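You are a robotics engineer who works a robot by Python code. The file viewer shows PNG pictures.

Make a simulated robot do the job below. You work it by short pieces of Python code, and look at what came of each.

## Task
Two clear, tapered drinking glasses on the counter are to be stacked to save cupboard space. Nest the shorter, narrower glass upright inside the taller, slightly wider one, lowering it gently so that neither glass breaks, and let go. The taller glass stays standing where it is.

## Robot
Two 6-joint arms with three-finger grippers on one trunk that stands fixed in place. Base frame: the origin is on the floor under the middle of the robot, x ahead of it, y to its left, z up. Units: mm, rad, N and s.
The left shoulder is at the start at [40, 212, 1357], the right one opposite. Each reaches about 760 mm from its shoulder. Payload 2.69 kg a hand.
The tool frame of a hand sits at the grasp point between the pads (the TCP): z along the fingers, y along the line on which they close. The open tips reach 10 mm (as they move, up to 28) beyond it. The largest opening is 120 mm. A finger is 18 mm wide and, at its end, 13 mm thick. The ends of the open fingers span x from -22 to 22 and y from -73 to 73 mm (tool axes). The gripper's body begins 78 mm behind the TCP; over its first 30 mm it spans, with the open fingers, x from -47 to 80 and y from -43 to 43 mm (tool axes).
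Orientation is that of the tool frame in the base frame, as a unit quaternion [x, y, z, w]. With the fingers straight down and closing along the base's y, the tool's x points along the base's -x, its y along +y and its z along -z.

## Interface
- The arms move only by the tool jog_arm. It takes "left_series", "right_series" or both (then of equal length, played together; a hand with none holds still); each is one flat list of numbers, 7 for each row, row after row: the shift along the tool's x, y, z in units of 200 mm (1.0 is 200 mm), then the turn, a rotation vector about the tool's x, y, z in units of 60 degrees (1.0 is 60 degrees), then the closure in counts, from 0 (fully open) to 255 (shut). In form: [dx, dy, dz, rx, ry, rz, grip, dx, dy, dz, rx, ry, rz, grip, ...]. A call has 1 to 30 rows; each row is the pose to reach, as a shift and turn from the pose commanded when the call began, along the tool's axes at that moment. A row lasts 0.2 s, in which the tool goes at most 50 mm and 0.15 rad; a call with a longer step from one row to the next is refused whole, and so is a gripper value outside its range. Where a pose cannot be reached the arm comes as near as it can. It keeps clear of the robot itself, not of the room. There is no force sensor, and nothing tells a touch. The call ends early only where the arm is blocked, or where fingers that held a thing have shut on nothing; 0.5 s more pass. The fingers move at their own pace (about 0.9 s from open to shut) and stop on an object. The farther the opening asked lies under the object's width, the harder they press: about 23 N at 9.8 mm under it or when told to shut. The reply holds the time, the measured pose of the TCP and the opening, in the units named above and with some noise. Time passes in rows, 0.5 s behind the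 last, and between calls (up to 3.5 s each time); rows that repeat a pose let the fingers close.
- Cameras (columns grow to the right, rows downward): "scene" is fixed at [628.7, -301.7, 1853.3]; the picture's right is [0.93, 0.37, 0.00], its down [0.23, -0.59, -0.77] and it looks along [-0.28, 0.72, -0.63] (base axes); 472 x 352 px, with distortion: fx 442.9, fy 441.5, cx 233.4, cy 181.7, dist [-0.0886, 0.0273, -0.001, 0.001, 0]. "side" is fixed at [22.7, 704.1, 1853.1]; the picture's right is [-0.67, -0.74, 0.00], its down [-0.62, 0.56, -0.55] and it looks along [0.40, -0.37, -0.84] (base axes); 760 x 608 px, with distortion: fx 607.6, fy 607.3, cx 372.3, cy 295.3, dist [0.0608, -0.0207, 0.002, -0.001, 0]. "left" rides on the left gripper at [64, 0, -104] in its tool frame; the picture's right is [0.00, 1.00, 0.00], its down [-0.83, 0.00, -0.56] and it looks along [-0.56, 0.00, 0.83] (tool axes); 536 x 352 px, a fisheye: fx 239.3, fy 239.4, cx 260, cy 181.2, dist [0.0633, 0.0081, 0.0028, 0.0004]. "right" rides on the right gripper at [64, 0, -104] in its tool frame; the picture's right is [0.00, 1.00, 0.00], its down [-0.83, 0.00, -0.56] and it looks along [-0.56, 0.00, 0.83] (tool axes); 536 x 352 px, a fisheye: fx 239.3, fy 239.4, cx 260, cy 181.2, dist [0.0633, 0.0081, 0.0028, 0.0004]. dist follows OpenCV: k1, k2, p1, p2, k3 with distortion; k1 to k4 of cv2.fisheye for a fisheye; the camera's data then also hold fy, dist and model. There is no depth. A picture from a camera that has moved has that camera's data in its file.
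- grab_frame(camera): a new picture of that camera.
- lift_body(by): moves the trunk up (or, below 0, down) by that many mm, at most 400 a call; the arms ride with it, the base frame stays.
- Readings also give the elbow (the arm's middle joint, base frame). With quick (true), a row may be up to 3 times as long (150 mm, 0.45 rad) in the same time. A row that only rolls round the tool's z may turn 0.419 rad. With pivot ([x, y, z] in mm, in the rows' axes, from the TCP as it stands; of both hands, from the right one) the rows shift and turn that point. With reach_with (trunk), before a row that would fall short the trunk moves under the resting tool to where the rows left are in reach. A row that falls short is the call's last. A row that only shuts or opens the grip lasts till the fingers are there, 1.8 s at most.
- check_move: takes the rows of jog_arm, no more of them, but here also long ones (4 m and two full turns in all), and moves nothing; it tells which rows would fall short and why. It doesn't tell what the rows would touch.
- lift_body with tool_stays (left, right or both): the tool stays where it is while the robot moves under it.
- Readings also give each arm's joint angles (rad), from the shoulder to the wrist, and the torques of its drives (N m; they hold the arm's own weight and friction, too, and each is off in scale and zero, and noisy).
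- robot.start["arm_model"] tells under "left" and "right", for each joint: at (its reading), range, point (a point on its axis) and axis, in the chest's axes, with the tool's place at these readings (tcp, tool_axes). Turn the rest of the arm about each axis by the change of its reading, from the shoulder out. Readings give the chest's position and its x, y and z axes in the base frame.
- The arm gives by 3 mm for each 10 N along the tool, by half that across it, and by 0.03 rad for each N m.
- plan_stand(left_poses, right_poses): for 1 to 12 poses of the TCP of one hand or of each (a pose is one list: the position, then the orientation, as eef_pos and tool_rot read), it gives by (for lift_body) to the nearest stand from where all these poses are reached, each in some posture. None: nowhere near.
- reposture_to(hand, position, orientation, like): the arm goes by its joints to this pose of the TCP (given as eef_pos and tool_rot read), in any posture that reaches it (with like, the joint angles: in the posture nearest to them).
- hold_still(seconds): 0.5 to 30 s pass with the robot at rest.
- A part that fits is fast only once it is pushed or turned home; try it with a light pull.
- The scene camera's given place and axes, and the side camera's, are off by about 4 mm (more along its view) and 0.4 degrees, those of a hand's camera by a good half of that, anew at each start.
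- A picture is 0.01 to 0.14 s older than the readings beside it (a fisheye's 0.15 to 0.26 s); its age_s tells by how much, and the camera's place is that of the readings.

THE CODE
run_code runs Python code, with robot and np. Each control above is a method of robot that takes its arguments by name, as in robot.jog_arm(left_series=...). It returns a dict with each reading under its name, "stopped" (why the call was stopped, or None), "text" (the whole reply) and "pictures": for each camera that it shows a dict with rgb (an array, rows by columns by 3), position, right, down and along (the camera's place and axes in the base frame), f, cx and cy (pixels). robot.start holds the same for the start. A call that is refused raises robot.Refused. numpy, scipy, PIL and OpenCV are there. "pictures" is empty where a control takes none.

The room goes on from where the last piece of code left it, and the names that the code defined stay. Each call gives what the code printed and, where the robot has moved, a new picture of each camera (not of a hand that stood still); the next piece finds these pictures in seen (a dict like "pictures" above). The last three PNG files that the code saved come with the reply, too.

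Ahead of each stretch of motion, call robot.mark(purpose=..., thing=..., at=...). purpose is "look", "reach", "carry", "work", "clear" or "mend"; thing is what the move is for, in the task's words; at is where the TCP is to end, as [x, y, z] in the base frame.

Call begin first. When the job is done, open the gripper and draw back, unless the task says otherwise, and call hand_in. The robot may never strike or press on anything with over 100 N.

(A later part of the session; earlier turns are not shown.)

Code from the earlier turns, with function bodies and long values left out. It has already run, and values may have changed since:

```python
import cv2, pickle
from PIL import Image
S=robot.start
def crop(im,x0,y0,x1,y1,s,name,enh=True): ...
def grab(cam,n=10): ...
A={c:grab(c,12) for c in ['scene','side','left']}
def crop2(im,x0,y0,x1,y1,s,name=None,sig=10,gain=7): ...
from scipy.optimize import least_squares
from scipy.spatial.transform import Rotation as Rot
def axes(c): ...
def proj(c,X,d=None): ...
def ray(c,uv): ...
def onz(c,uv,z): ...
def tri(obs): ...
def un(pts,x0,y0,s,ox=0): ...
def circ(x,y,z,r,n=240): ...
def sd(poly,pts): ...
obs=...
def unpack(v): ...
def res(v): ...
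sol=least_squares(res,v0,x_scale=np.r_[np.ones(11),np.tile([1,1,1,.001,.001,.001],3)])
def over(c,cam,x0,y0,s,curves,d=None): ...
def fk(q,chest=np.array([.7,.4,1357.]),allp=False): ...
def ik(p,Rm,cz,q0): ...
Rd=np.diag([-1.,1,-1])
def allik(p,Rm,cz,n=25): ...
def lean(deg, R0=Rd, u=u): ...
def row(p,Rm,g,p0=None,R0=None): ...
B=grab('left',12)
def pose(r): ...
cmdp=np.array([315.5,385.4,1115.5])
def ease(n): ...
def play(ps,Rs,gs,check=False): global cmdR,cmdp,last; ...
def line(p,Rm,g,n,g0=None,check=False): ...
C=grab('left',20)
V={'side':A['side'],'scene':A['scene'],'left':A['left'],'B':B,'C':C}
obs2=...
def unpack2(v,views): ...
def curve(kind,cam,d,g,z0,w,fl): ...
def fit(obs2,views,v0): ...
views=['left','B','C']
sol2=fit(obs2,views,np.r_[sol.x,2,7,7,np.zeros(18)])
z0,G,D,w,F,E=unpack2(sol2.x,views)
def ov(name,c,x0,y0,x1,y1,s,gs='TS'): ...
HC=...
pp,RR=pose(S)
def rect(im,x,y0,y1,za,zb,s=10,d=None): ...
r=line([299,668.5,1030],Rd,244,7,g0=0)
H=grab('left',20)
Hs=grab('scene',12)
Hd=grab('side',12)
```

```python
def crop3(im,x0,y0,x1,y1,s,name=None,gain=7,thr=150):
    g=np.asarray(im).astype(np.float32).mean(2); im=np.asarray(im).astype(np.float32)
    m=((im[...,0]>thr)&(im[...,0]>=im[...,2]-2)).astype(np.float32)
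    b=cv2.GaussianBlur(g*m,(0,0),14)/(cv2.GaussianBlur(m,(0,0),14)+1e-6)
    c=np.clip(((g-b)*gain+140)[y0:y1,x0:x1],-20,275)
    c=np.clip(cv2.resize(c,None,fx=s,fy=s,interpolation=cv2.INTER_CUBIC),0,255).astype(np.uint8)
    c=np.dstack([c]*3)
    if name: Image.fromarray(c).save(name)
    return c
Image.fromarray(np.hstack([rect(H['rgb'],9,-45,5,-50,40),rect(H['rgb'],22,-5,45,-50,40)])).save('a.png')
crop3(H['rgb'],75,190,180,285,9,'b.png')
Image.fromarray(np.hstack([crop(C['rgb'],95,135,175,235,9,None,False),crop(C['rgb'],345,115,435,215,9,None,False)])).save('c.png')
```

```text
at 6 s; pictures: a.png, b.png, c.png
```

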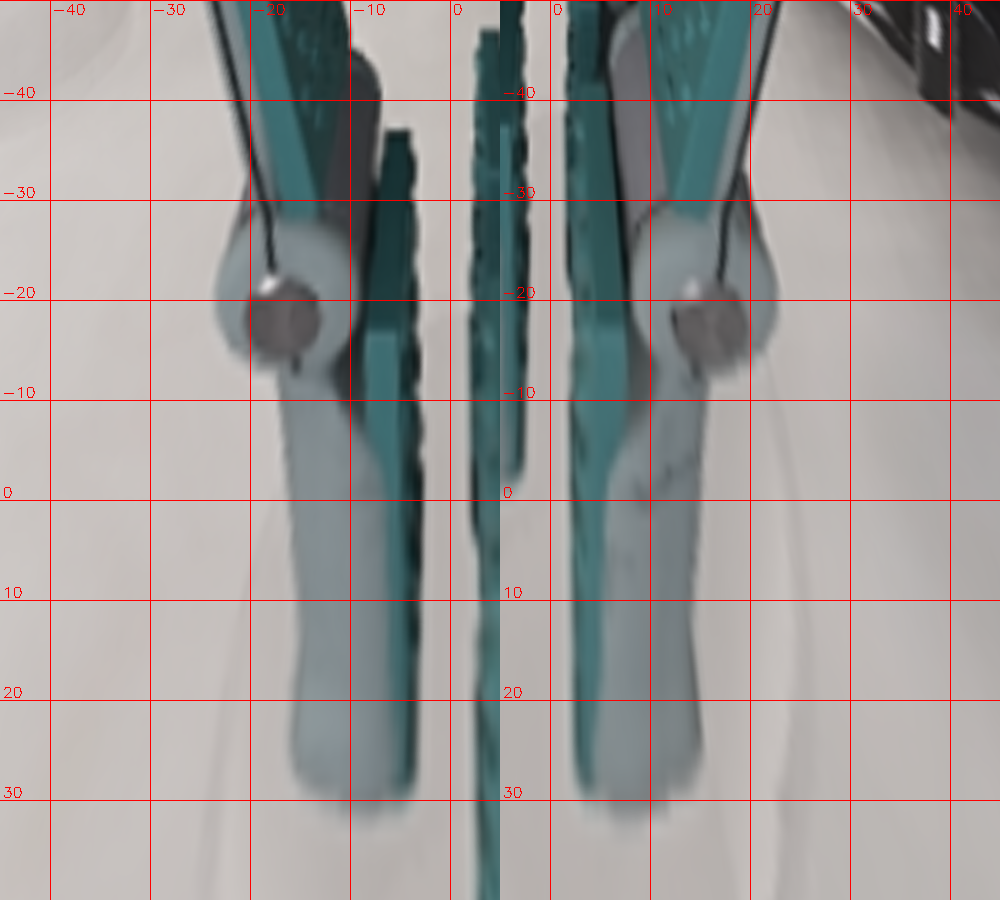

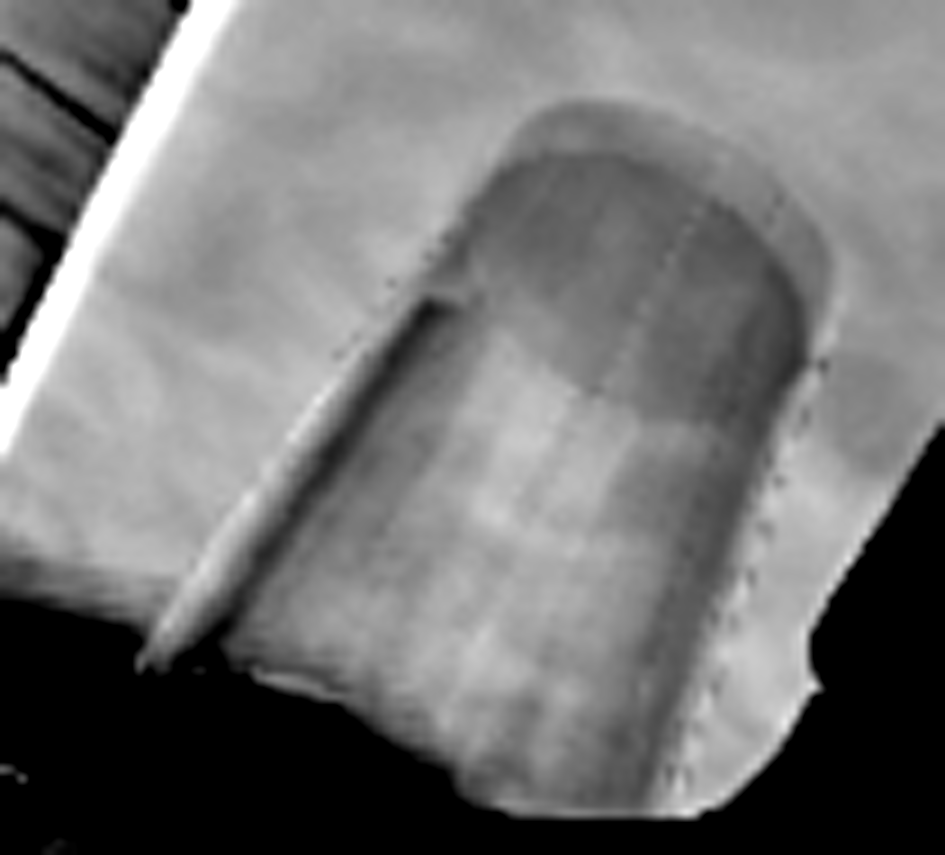

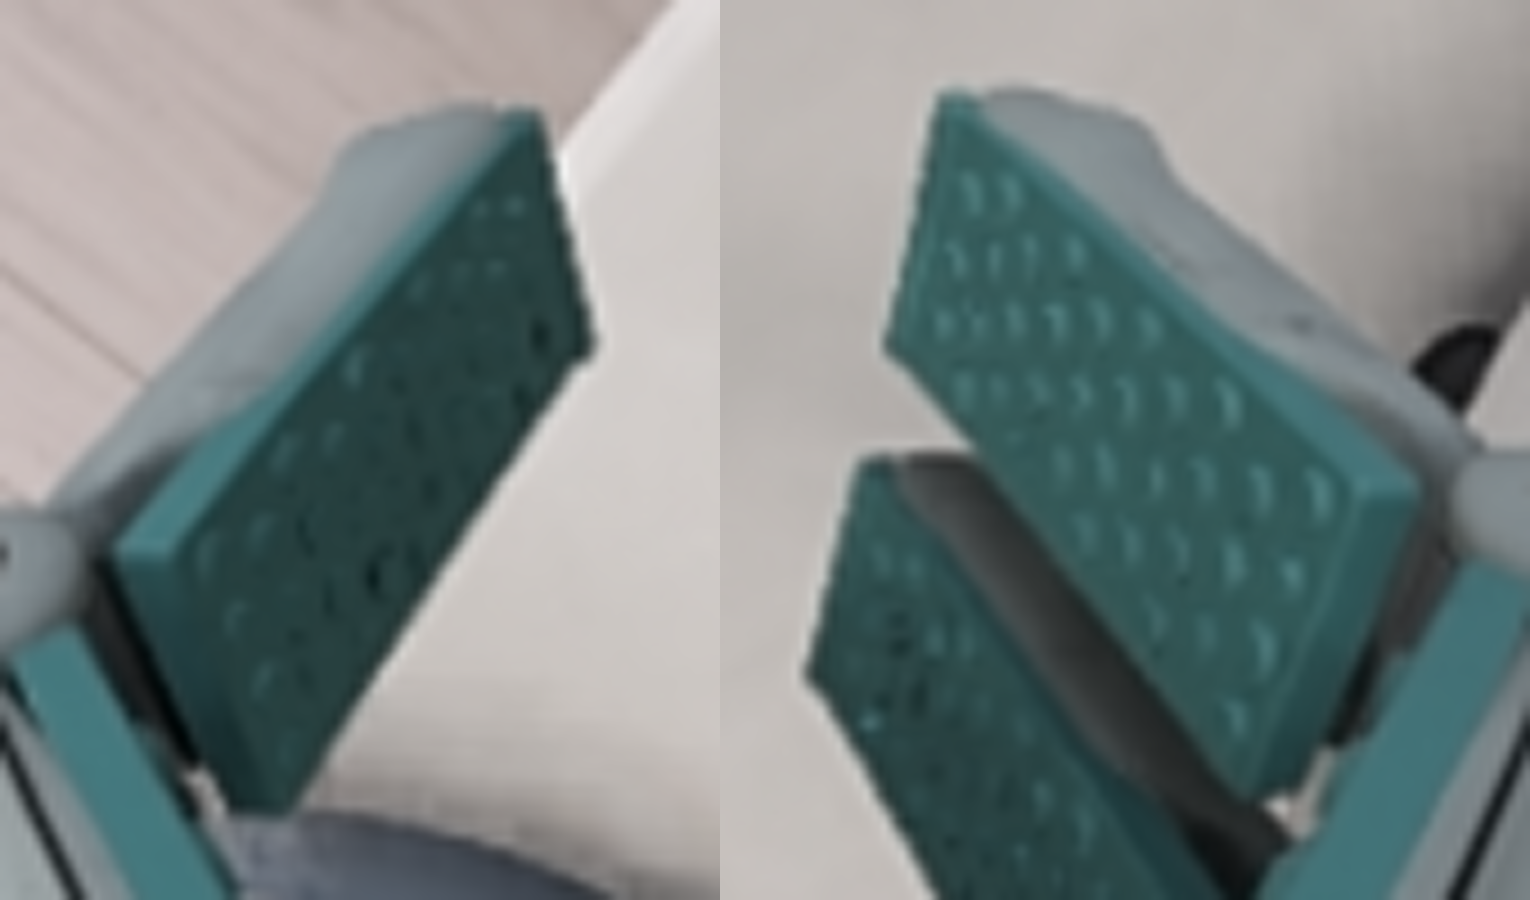

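```python
obs3=list(obs2)+[
('H','S','rim',un([(179,400),(184,470),(198,510),(190,325),(215,272),(330,173),(380,153),(480,146),(540,157),(590,176),(690,258),(725,320),(742,390),(740,440),(420,657)],190,70,6)),
('H','S','rimin',un([(199,380),(212,322),(250,260),(330,194),(380,174),(440,165),(500,167),(560,183),(640,233),(690,292),(718,360),(725,410)],190,70,6)),
('H','S','base',un([(355,83),(400,60),(450,52),(500,60),(545,83)],190,70,6)),
('H','S','sil',un([(325,108),(290,158),(255,212),(575,112),(612,155),(650,205)],190,70,6)),
('H','S','floor',un([(298,225),(308,280),(340,328),(380,357),(604,215),(600,255)],190,70,6)),
('H','T','base',un([(520,128),(560,102),(610,98),(680,118),(750,162),(805,215),(835,275)],75,190,9)),
('H','T','sil',un([(432,235),(390,283),(340,350),(285,430),(200,545),(826,368),(782,482),(757,582),(720,690)],75,190,9)),
('H','T','floor',un([(510,168),(580,150),(650,168),(720,205),(780,262),(805,330),(520,338),(590,392),(680,424)],75,190,9)),
]
padS=un([(540,110),(598,350),(178,555),(285,815)],95,135,9)
padD=un([(938,92),(884,348),(860,458),(804,678),(1357,492),(1238,803)],345,115,9,720)
HC['down']=np.array([-.8315,0,-.5555]);HC['along']=np.array([-.5555,0,.8315])
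def padres(d,e):
    zt,zu,cx,hw,hy=e
    X=[(hw,-hy,zt),(-hw,-hy,zt),(hw,-hy,zu),(-hw,-hy,zu),(cx+hw,hy,zt),(cx-hw,hy,zt),(-cx+hw,hy,zt),(-cx-hw,hy,zt),(cx+hw,hy,zu),(cx-hw,hy,zu)]
    return np.r_[(proj(HC,X,d)-np.vstack([padS,padD])).ravel()/.6,(zt-10)/.7,(cx-13)/.4,(hw-9)/.4,(hy-60)/.4]
s=least_squares(lambda v:np.r_[padres(v[:6],v[6:]),v[:3]/2,v[3:6]/.003],np.r_[np.zeros(6),10,-34,13,9,60],x_scale=[1,1,1,.001,.001,.001,1,1,1,1,1])
print('pads only',s.x,s.cost); dpad=s.x[:6]
views=['left','B','C','H']
sol3=fit(obs3,views,np.r_[sol2.x,np.zeros(6)])
z0,G,D,w,F,E=unpack2(sol3.x,views)
# short glass in the tool frame, camera mount from the pads
def fit_tool(ob,g,fl,d,x0,tilt=False):
    cam=dict(HC); 
    for k in ['position','right','down','along']: cam[k]=Rd@HC[k]
    def f(v):
        c=dict(cam)
        if tilt:
            Rt=Rot.from_rotvec([v[3],v[4],0]).as_matrix().T; o=np.array(v[:3])
            for k in ['right','down','along']: c[k]=Rt@cam[k]
            c['position']=Rt@(cam['position']-o)+o
        return np.concatenate([sd(curve(k,c,d,[v[0],v[1],*g[2:]],v[2]-g[2],w,fl),p) for k,p in ob])/.5
    s=least_squares(f,np.r_[x0,0,0] if tilt else np.array(x0,float),loss='soft_l1',x_scale=[1,1,1,.01,.01][:5 if tilt else 3])
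    return s.x,s.cost,np.sqrt(np.diag(np.linalg.inv(s.jac.T@s.jac)))
ob=[(k,p) for c,g,k,p in obs3 if c=='H' and g=='S']
for d in [dpad,D['hand']]:
    print('rim centre from TCP (base axes)',fit_tool(ob,G['S'],F['S'],d,[0,4,-45]),fit_tool(ob,G['S'],F['S'],d,[0,4,-45],True))
```

```text
pads only [  0.3119   2.8028  -2.0249  -0.0035  -0.      -0.0003  10.397  -36.6443  12.9864   8.5904  59.8575] 14.6636477111783
899.0215982035288
{'T': array([452.8881, 506.7185, 111.7058,  35.9531,  30.3403]), 'S': array([300.0284, 672.012 ,  86.3345,  32.2009,  26.9137])}
{'side': array([ 0.9505,  2.2292,  4.0059, -0.0031, -0.0026, -0.002 ]), 'scene': array([-0.2806, -0.4648,  0.5756, -0.001 , -0.0008, -0.0019]), 'hand': array([-0.0664,  0.9649, -0.4447,  0.0005,  0.0033,  0.001 ])}
2.57227658947523
{'T': np.float64(9.424286583706067), 'S': np.float64(9.596240453981357)}
{'left': array([-0.289 ,  0.2883, -1.5095, -0.0003, -0.0002, -0.0012]), 'B': array([ 0.6135,  0.1794,  0.7416, -0.0003, -0.0004, -0.0011]), 'C': array([ 0.1193,  0.3906,  0.1066, -0.0002,  0.0034,  0.0028]), 'H': array([-0.3689, -1.2002, -0.0166,  0.0012,  0.0001,  0.001 ])}
89.7155585379298 366
[2.5519 1.9645 1.56   0.6948 0.1605 0.2338 1.9463 1.5955 0.5834 0.1415 0.1985] [0.0979 0.6289 0.6681]
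rim centre from TCP (base axes) (array([  2.8168,   4.5269, -41.5866]), np.float64(16.45491359624035), array([0.1626, 0.1016, 0.5806])) (array([  2.9957,   4.4108, -41.6751,   0.005 ,   0.0092]), np.float64(9.629562119116816), array([0.1643, 0.1187, 0.5599, 0.0031, 0.0027]))
rim centre from TCP (base axes) (array([  2.8348,   3.5196, -43.7259]), np.float64(11.641037411790949), array([0.1571, 0.0988, 0.5653])) (array([  2.9463,   3.4729, -43.7573,   0.0016,   0.0052]), np.float64(9.6251335385902), array([0.1658, 0.1188, 0.5594, 0.0031, 0.0027]))
at 6 s; pictures: none, as the robot has not moved
```

```python
print(line([301.7,668.5,995],Rd,244,5,check=True))
robot.mark(purpose="reach",thing="shorter, narrower glass",at=[301.7,668.5,995])
r=line([301.7,668.5,995],Rd,244,5)
I=grab('left',16)
dm=(dpad+D['hand'])/2
def toolcam():
    cam=dict(HC)
    for k in ['position','right','down','along']: cam[k]=Rd@HC[k]
    return cam
def ovt(im,x0,y0,s,items,d):
    im=np.ascontiguousarray(im)
    for g,c,ks in items:
        for k,col in ks:
            p=(curve(k,toolcam(),d,[c[0],c[1],*G[g][2:]],c[2]-G[g][2],w,F[g])-[x0,y0]+.5)*s-.5
            cv2.polylines(im,[np.round(p*16).astype(np.int32)],False,col,1,cv2.LINE_AA,4)
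    return im
KS=[('rim',(255,0,0)),('rimin',(255,255,0)),('sil',(0,255,0))]
im=crop3(I['rgb'],185,75,345,240,6,'a.png')
Image.fromarray(ovt(im,185,75,6,[('S',[0,4,-7.6],KS)],dm)).save('b.png')
```

```text
every row is in reach
stopped None cmd [301.7 668.5 995. ]
clock 7.7
left_eef_pos [300.1, 669.3, 994.1]
left_tool_rot [-0.002, 1.0, 0.0, -0.001]
left_width 5.9
left_joint angles [-0.937, 2.026, 0.0, 0.583, 2.562, -1.344, -0.876]
left_joint torques [8.81, 8.54, 0.95, -2.51, -0.04, -0.1, 0.03]
chest position [0.5, -0.6, 1192.9]
at 8 s; pictures: scene, left, side, a.png, b.png
```

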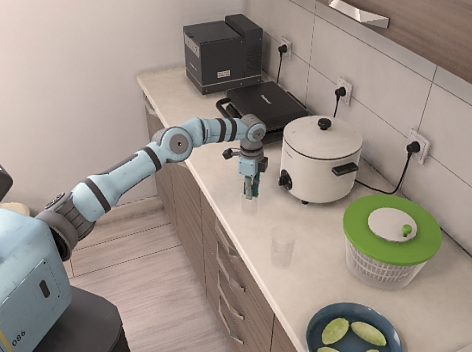

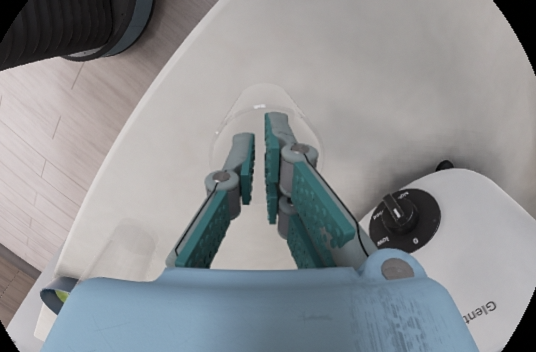

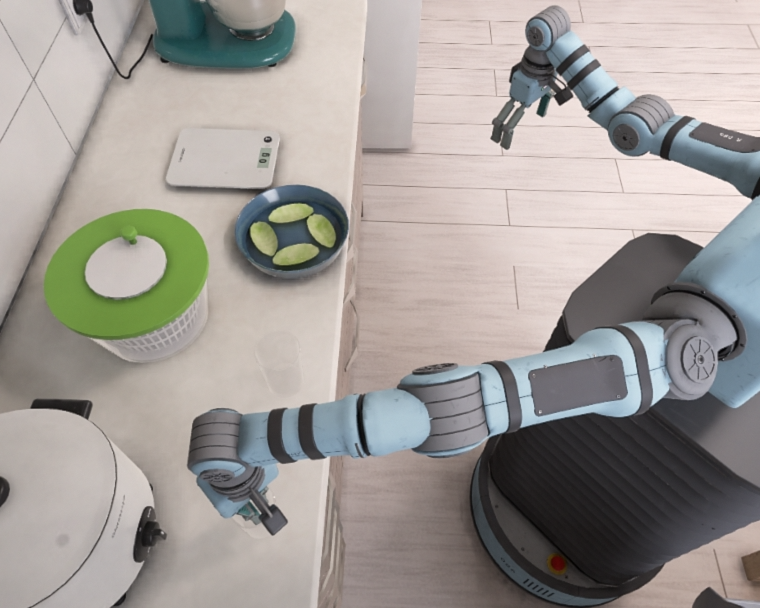

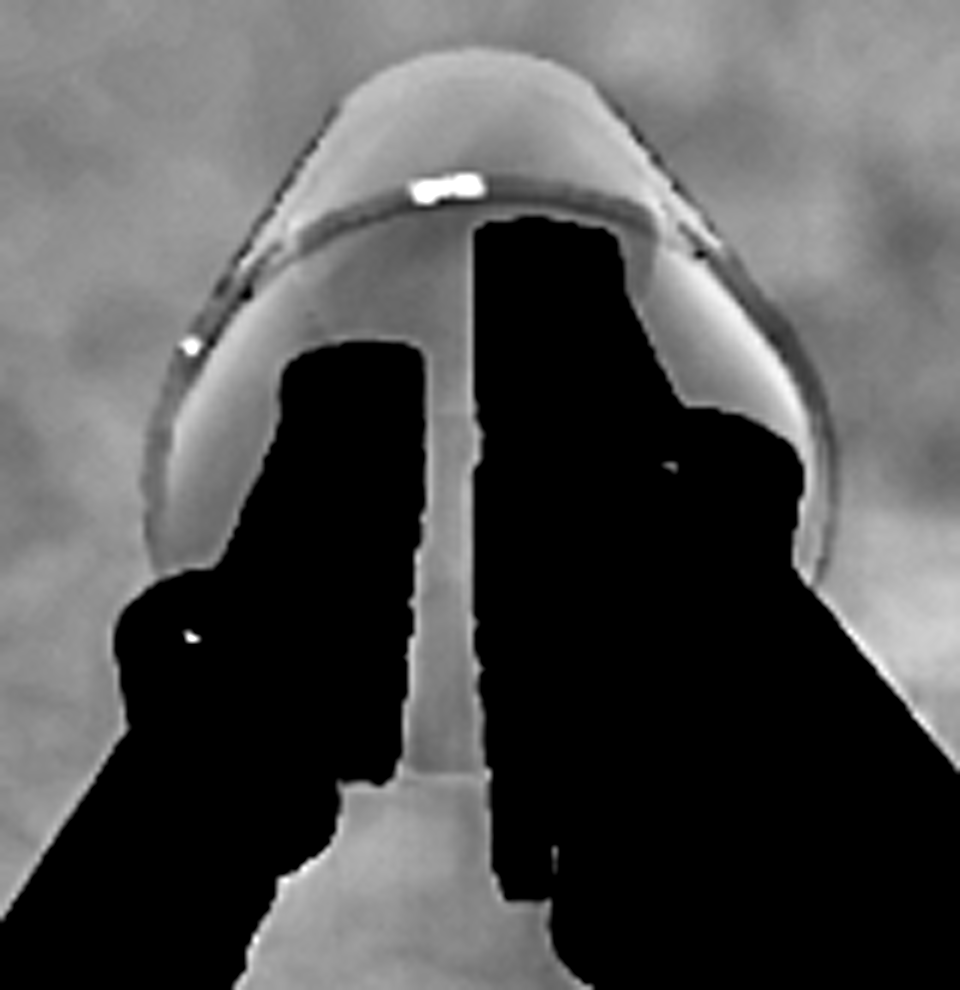

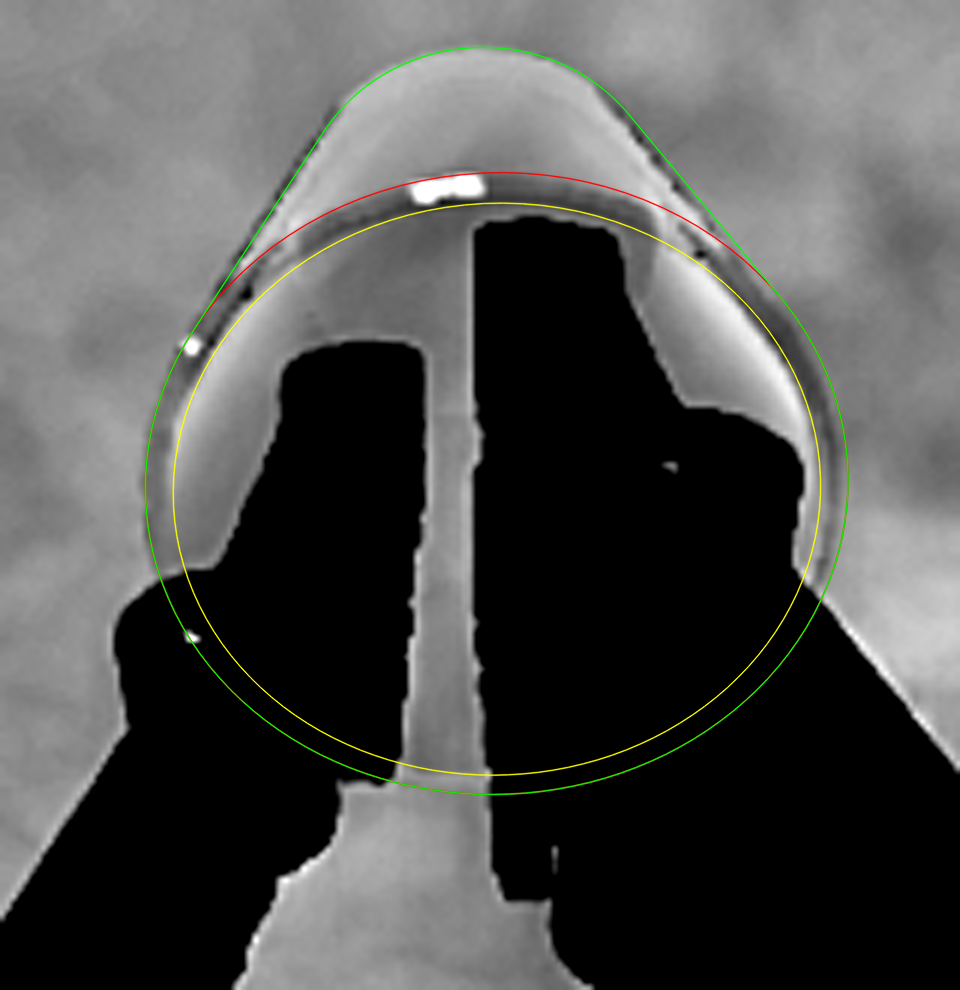

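```python
robot.mark(purpose="reach",thing="shorter, narrower glass",at=[301.7,668.5,995])
gs=[220,208,198,188]
r=play([cmdp]*4,[Rd]*4,gs)
print(r['text'])
J=grab('left',16)
im=crop3(J['rgb'],185,75,345,240,6,'a.png')
Image.fromarray(ovt(im,185,75,6,[('S',[0,4,-7.6],KS)],dm)).save('b.png')
Image.fromarray(np.hstack([rect(J['rgb'],9,-45,5,-50,40),rect(J['rgb'],22,-5,45,-50,40)])).save('c.png')
```

```text
stopped None cmd [301.7 668.5 995. ]
clock 9.5
left_eef_pos [300.3, 669.0, 994.3]
left_tool_rot [-0.001, 1.0, -0.002, -0.001]
left_width 30.3
left_joint angles [-0.956, 2.03, 0.0, 0.564, 2.585, -1.353, -0.888]
left_joint torques [8.54, 8.05, 0.96, -2.48, -0.04, 0.11, 0.04]
chest position [0.4, -0.9, 1192.9]
clock: 9.5
left_eef_pos: [300.3, 669.0, 994.3]
left_tool_rot: [-0.001, 1.0, -0.002, -0.001]
left_width: 30.3
left_joint angles: [-0.956, 2.03, 0.0, 0.564, 2.585, -1.353, -0.888]
left_joint torques: [8.54, 8.05, 0.96, -2.48, -0.04, 0.11, 0.04]
left_elbow: [161.0, 477.6, 1244.0]
right_eef_pos: [552.9, -211.8, 971.2]
right_tool_rot: [-0.001, 1.0, -0.001, -0.001]
right_width: 120.0
right_joint angles: [1.215, 0.0, 0.0, 0.792, 0.0, -2.007, 0.0]
right_joint torques: [16.81, -2.5, -0.48, 4.33, 0.07, -0.05, 0.04]
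right_elbow: [323.0, -212.2, 1119.0]
left joints allow a turn about the tool's z of: [2.094, -3.84]
trunk travel left (down, up): [-319.0, 179.0]
chest position: [0.4, -0.9, 1192.9]
chest axes: [[1.0, 0.0, -0.0001], [0.0, 1.0, 0.0], [0.0001, 0.0, 1.0]]
at 10 s; pictures: scene, left, side, a.png, b.png, c.png
```

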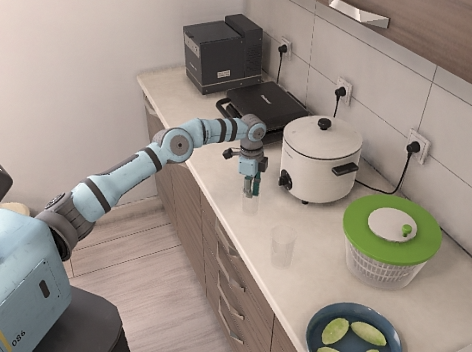

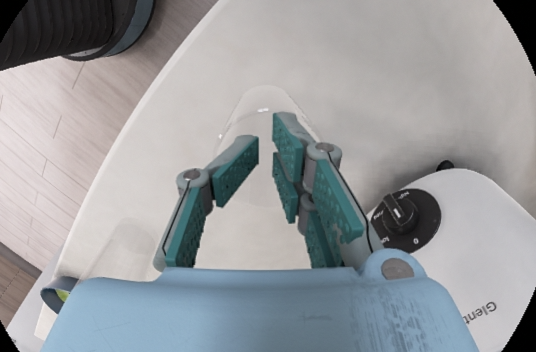

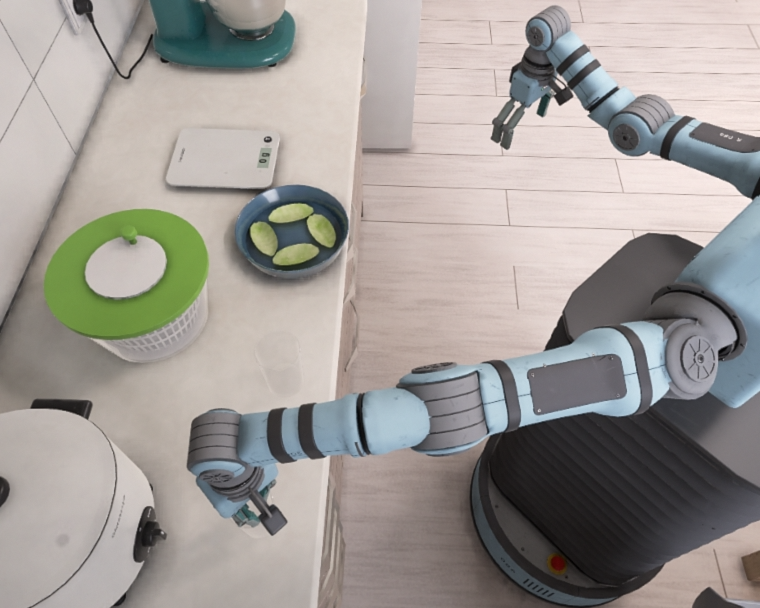

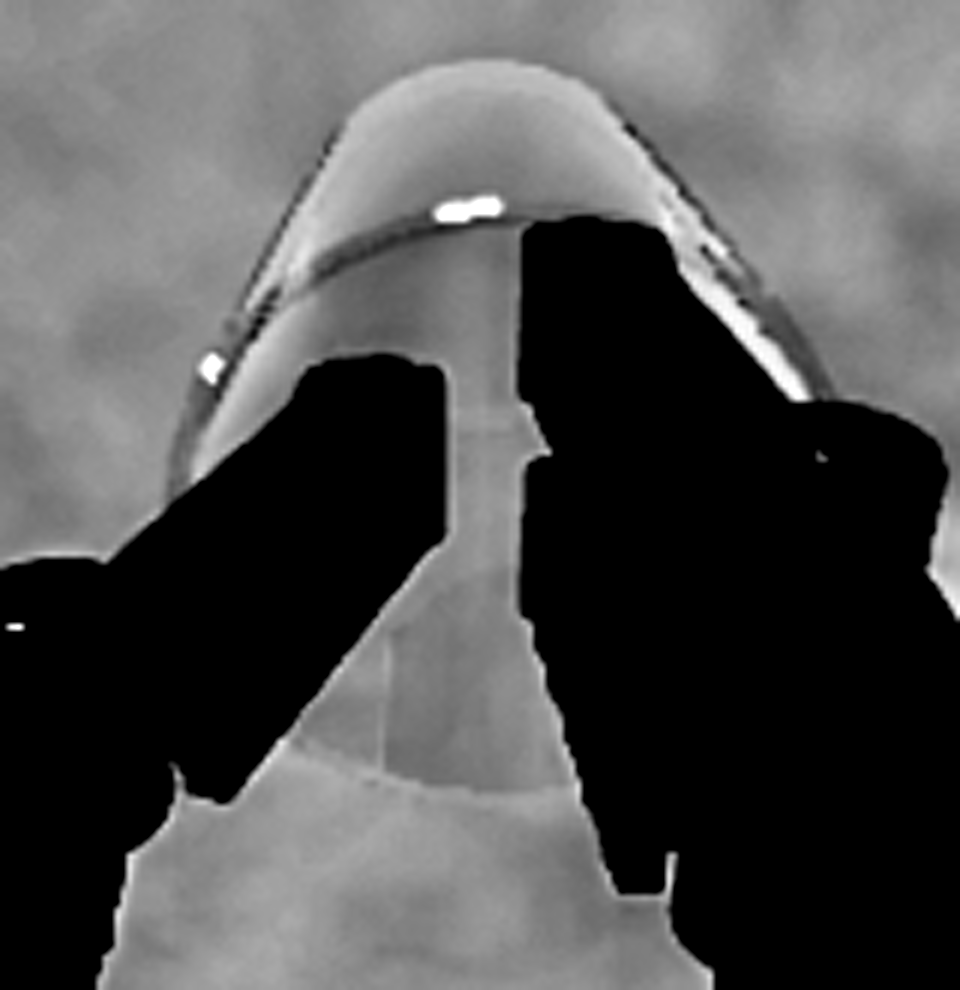

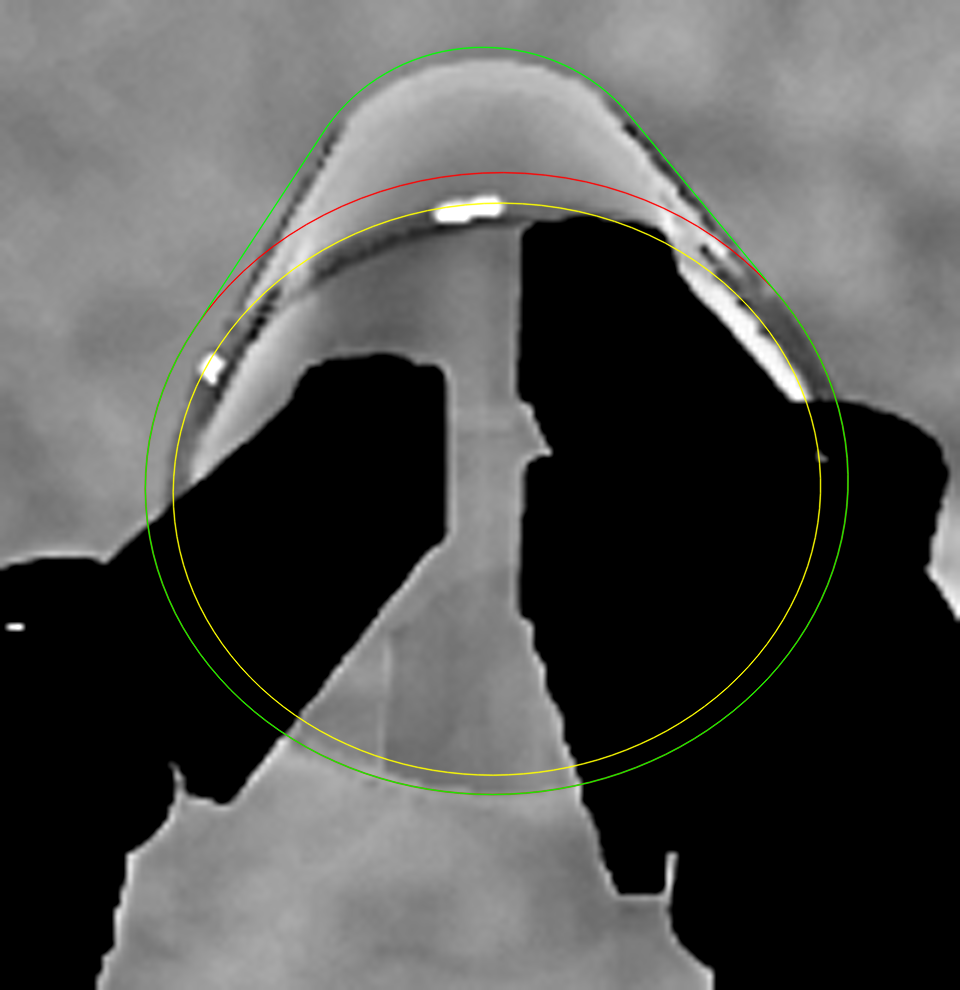

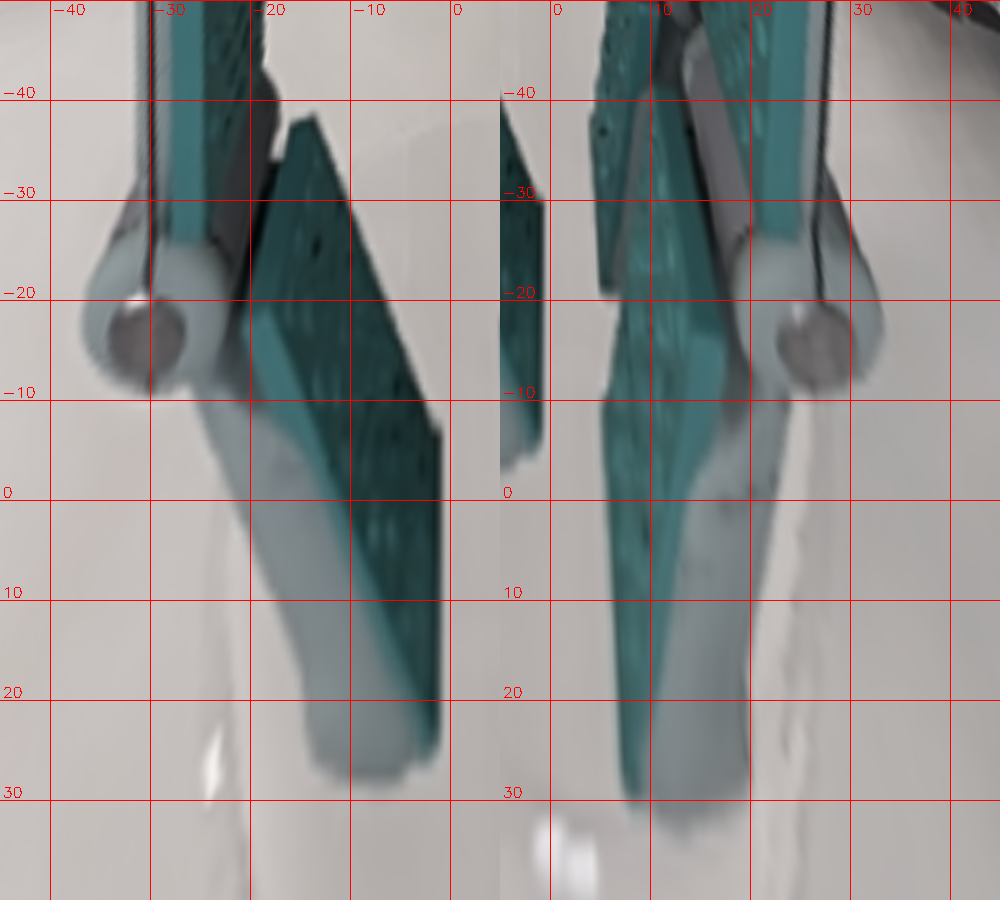

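```python
obI=[('rim',un([(142,500),(150,410),(175,355),(210,298),(320,209),(380,184),(520,174),(580,183),(640,202),(760,292),(810,360),(838,440),(840,520),(826,580),(152,570)],185,75,6)),
('rimin',un([(168,490),(178,420),(215,345),(320,245),(380,217),(450,205),(520,203),(600,217),(720,285),(780,355),(812,440)],185,75,6)),
('base',un([(365,85),(420,55),(480,45),(540,57),(590,85)],185,75,6)),
('sil',un([(330,113),(290,175),(245,248),(632,118),(668,165),(705,214)],185,75,6))]
obJ=[('rim',un([(166,490),(178,420),(225,325),(340,236),(400,211),(530,199),(600,205),(780,303),(820,365),(320,762),(400,790),(490,803),(560,802)],185,75,6)),
('rimin',un([(192,470),(215,405),(255,345),(330,277),(390,242),(460,226),(520,221),(765,330),(805,390)],185,75,6)),
('base',un([(370,100),(425,68),(490,57),(550,68),(600,97)],185,75,6)),
('sil',un([(330,135),(290,205),(250,280),(636,120),(680,178),(725,235)],185,75,6))]
for ob in [obI,obJ]:
    print(fit_tool(ob,G['S'],F['S'],dm,[0,4,-8])[:2],fit_tool(ob,G['S'],F['S'],dm,[0,4,-8],True)[:2])
crop(J['rgb'],160,75,370,260,6,'a.png',False)
Js=grab('scene',12); Jd=grab('side',12)
Image.fromarray(np.hstack([crop(Js['rgb'],215,130,290,225,9,None),crop(Jd['rgb'],205,455,295,550,9,None)])).save('c.png')
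# background shift between the two hand pictures
for box in [(370,150,520,260),(20,60,130,200)]:
    a,b=[x['rgb'].mean(2)[box[1]:box[3],box[0]:box[2]].astype(np.float64) for x in (I,J)]
    print(cv2.phaseCorrelate(a,b,cv2.createHanningWindow(a.shape[::-1],cv2.CV_64F)))
```

```text
(array([ 0.0066,  3.487 , -7.7691]), np.float64(8.351146682988045)) (array([ 0.0167,  3.4686, -7.7945,  0.0017,  0.0005]), np.float64(8.26008867767902))
(array([ 1.8731,  5.302 , -8.0593]), np.float64(10.893744427193722)) (array([ 1.9185,  5.3614, -8.0534, -0.007 ,  0.0045]), np.float64(8.20876464810352))
((0.328882600950152, 0.055530376411596194), 0.9712839405024972)
((0.6707703919062169, -0.4681032457074963), 0.9610598693593536)
at 10 s; pictures: a.png, c.png
```

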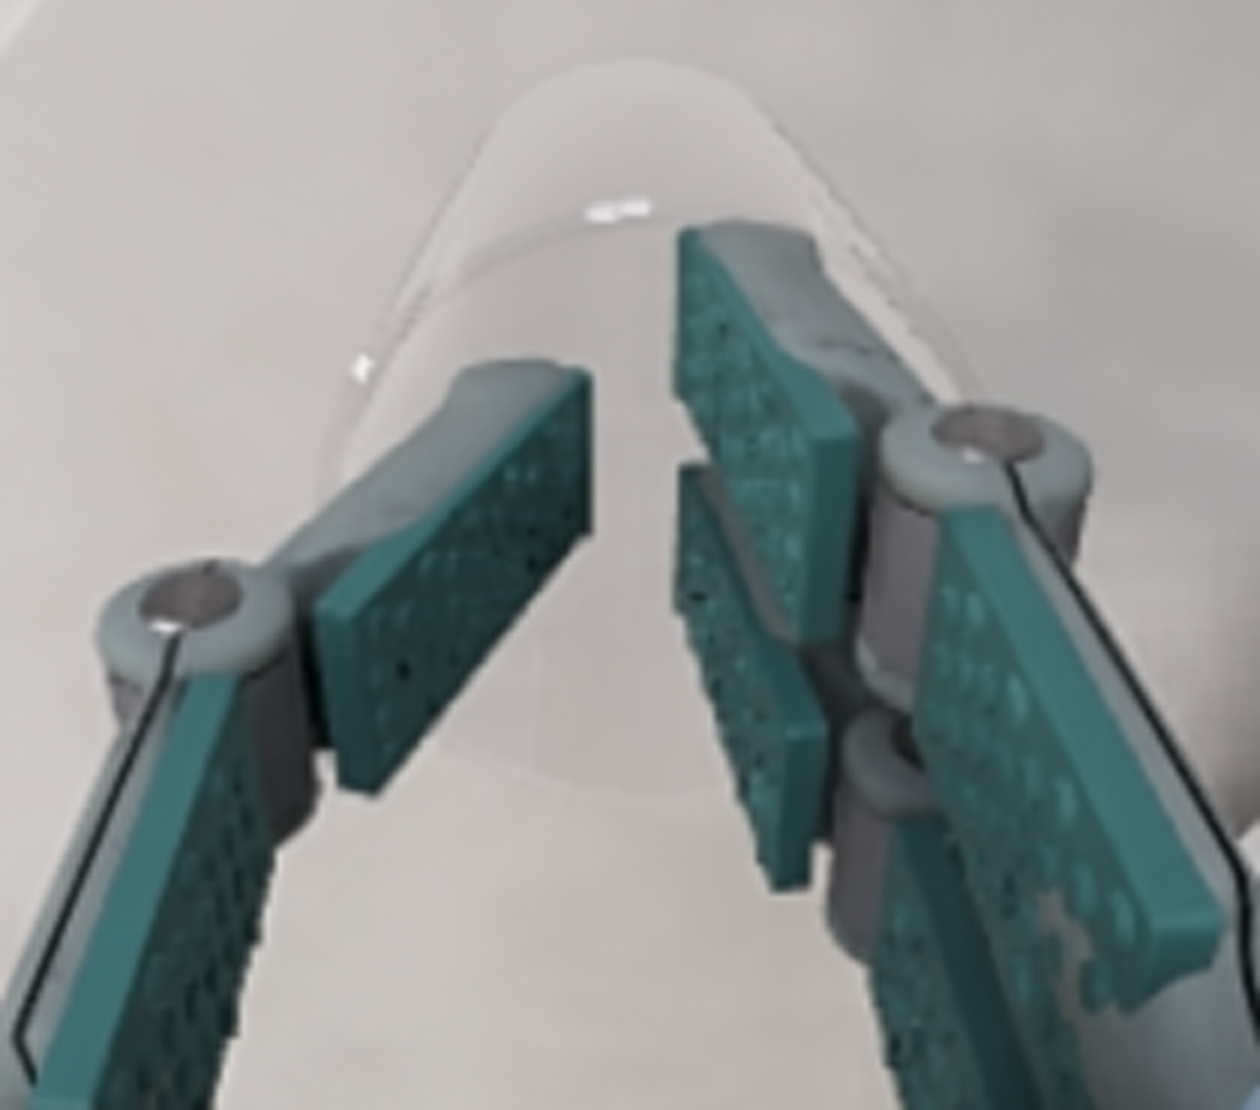

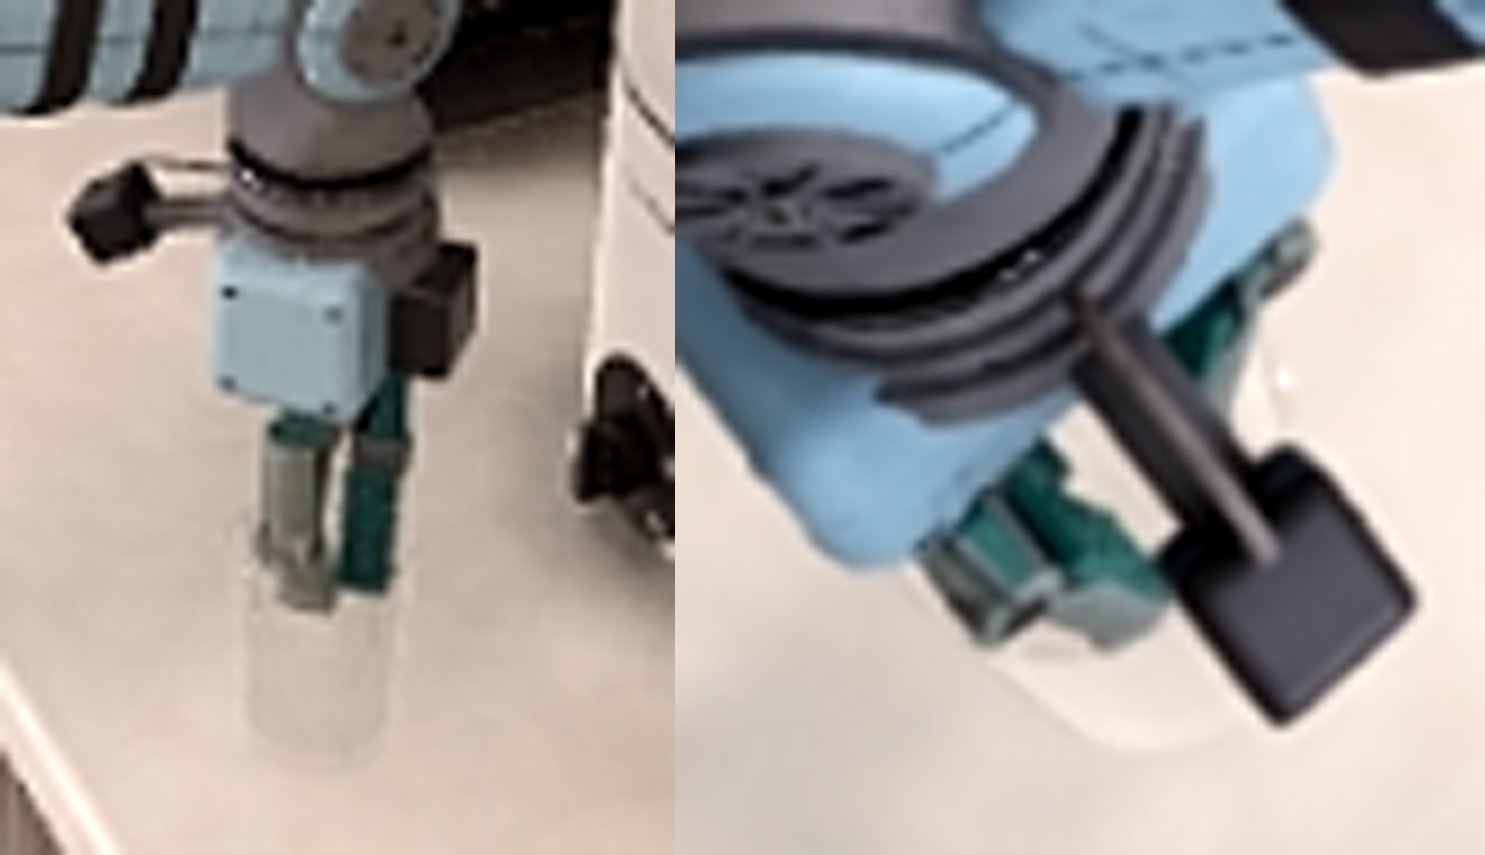

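```python
robot.mark(purpose="carry",thing="shorter, narrower glass",at=[301.7,668.5,1001])
r=line([301.7,668.5,1001],Rd,188,2)
K=grab('left',16)
im=crop3(K['rgb'],185,75,345,240,6,'a.png')
Image.fromarray(ovt(im,185,75,6,[('S',[1.9,5.3,-8.05],KS)],dm)).save('b.png')
Image.fromarray(np.hstack([rect(K['rgb'],9,-45,5,-50,40),rect(K['rgb'],22,-5,45,-50,40)])).save('c.png')
```

```text
stopped None cmd [ 301.7  668.5 1001. ]
clock 11.1
left_eef_pos [299.1, 667.9, 999.9]
left_tool_rot [-0.001, 1.0, -0.002, -0.001]
left_width 30.9
left_joint angles [-0.923, 2.028, 0.0, 0.571, 2.555, -1.367, -0.88]
left_joint torques [8.99, 8.5, 0.94, -2.5, -0.03, 0.01, 0.06]
chest position [0.5, -0.4, 1192.9]
at 11 s; pictures: scene, left, side, a.png, b.png, c.png
```

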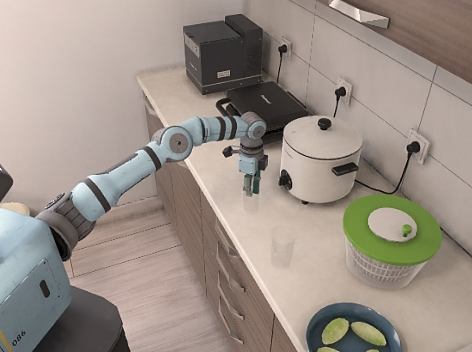

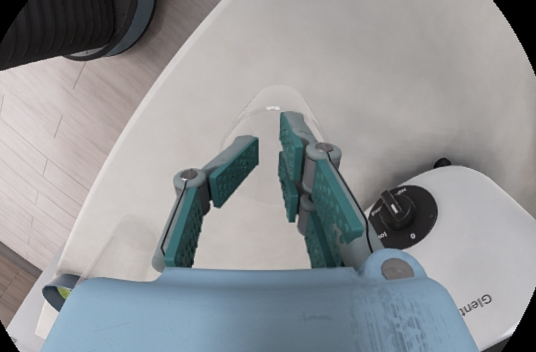

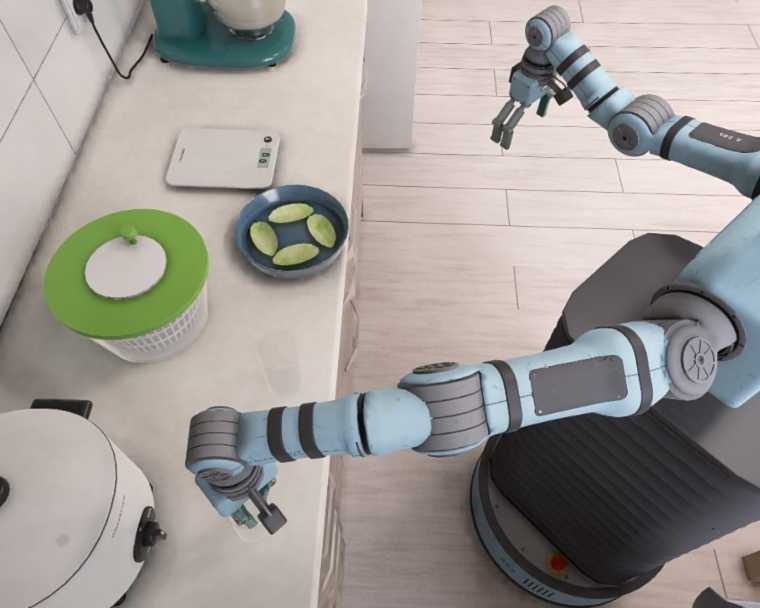

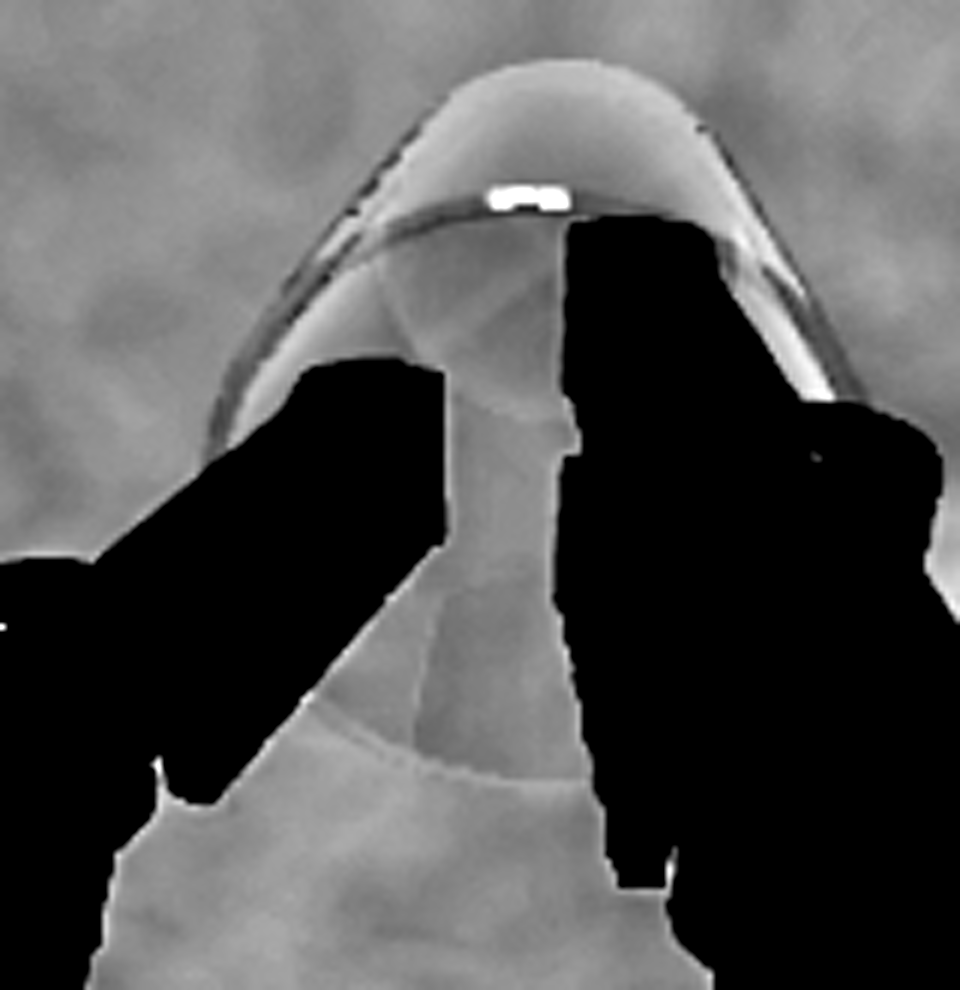

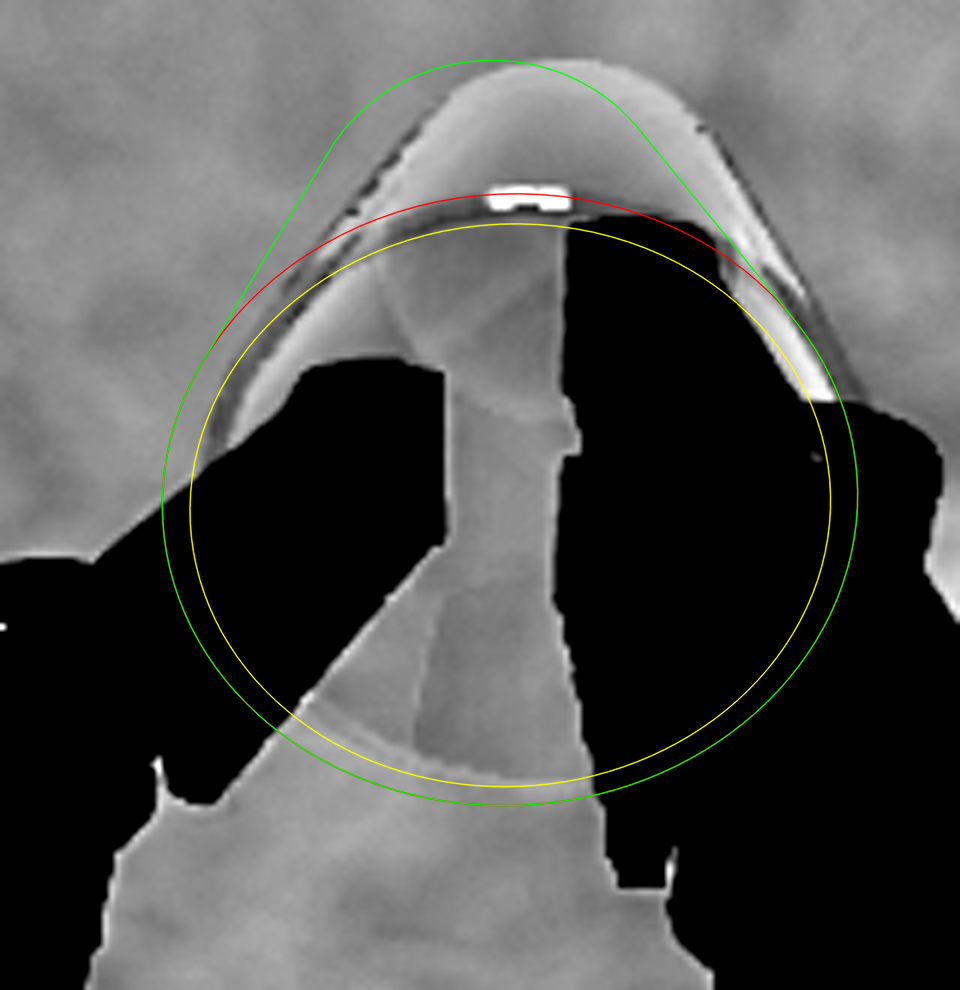

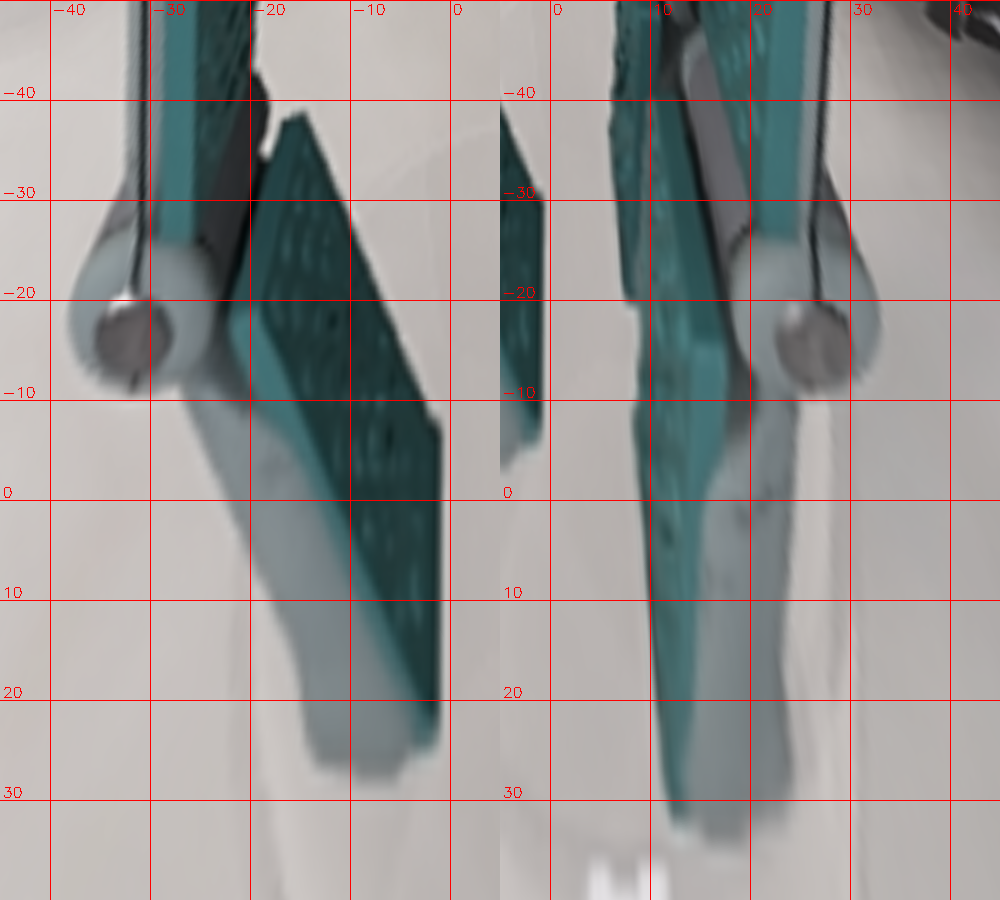

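```python
obK=[('rim',un([(204,450),(222,375),(280,295),(400,213),(460,192),(600,190),(660,206),(825,325),(862,395),(310,706),(380,750),(480,782),(570,790)],185,75,6)),
('rimin',un([(228,440),(252,372),(310,305),(400,243),(470,220),(560,213),(790,315),(828,385),(345,718)],185,75,6)),
('base',un([(455,95),(505,66),(570,57),(630,67),(680,100)],185,75,6)),
('sil',un([(410,130),(370,180),(325,235),(708,128),(750,195),(790,265)],185,75,6))]
print(fit_tool(obK,G['S'],F['S'],dm,[2,8,-9],True))
robot.mark(purpose="mend",thing="shorter, narrower glass",at=[302.5,669.5,994])
r=play([np.array(p) for p in [[301.7,668.5,998.5],[301.7,668.5,996],[302,669,995],[302.5,669.5,994]]],[Rd]*4,[195,205,222,239])
L=grab('left',16)
im=crop3(L['rgb'],185,75,345,240,6,'a.png')
Image.fromarray(ovt(im,185,75,6,[('S',[1.9,5.3,-7],KS)],dm)).save('b.png')
```

```text
(array([  1.9335,   7.8425, -10.6244,   0.09  ,   0.0005]), np.float64(9.410728090311107), array([0.1414, 0.1238, 0.367 , 0.0038, 0.0027]))
stopped None cmd [302.5 669.5 994. ]
clock 12.4
left_eef_pos [301.3, 668.7, 994.8]
left_tool_rot [-0.001, 1.0, 0.0, -0.003]
left_width 7.2
left_joint angles [-0.963, 2.035, 0.0, 0.559, 2.588, -1.354, -0.887]
left_joint torques [9.0, 8.14, 1.01, -2.4, 0.02, -0.16, 0.04]
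chest position [0.3, -0.6, 1192.9]
at 12 s; pictures: scene, left, side, a.png, b.png
```

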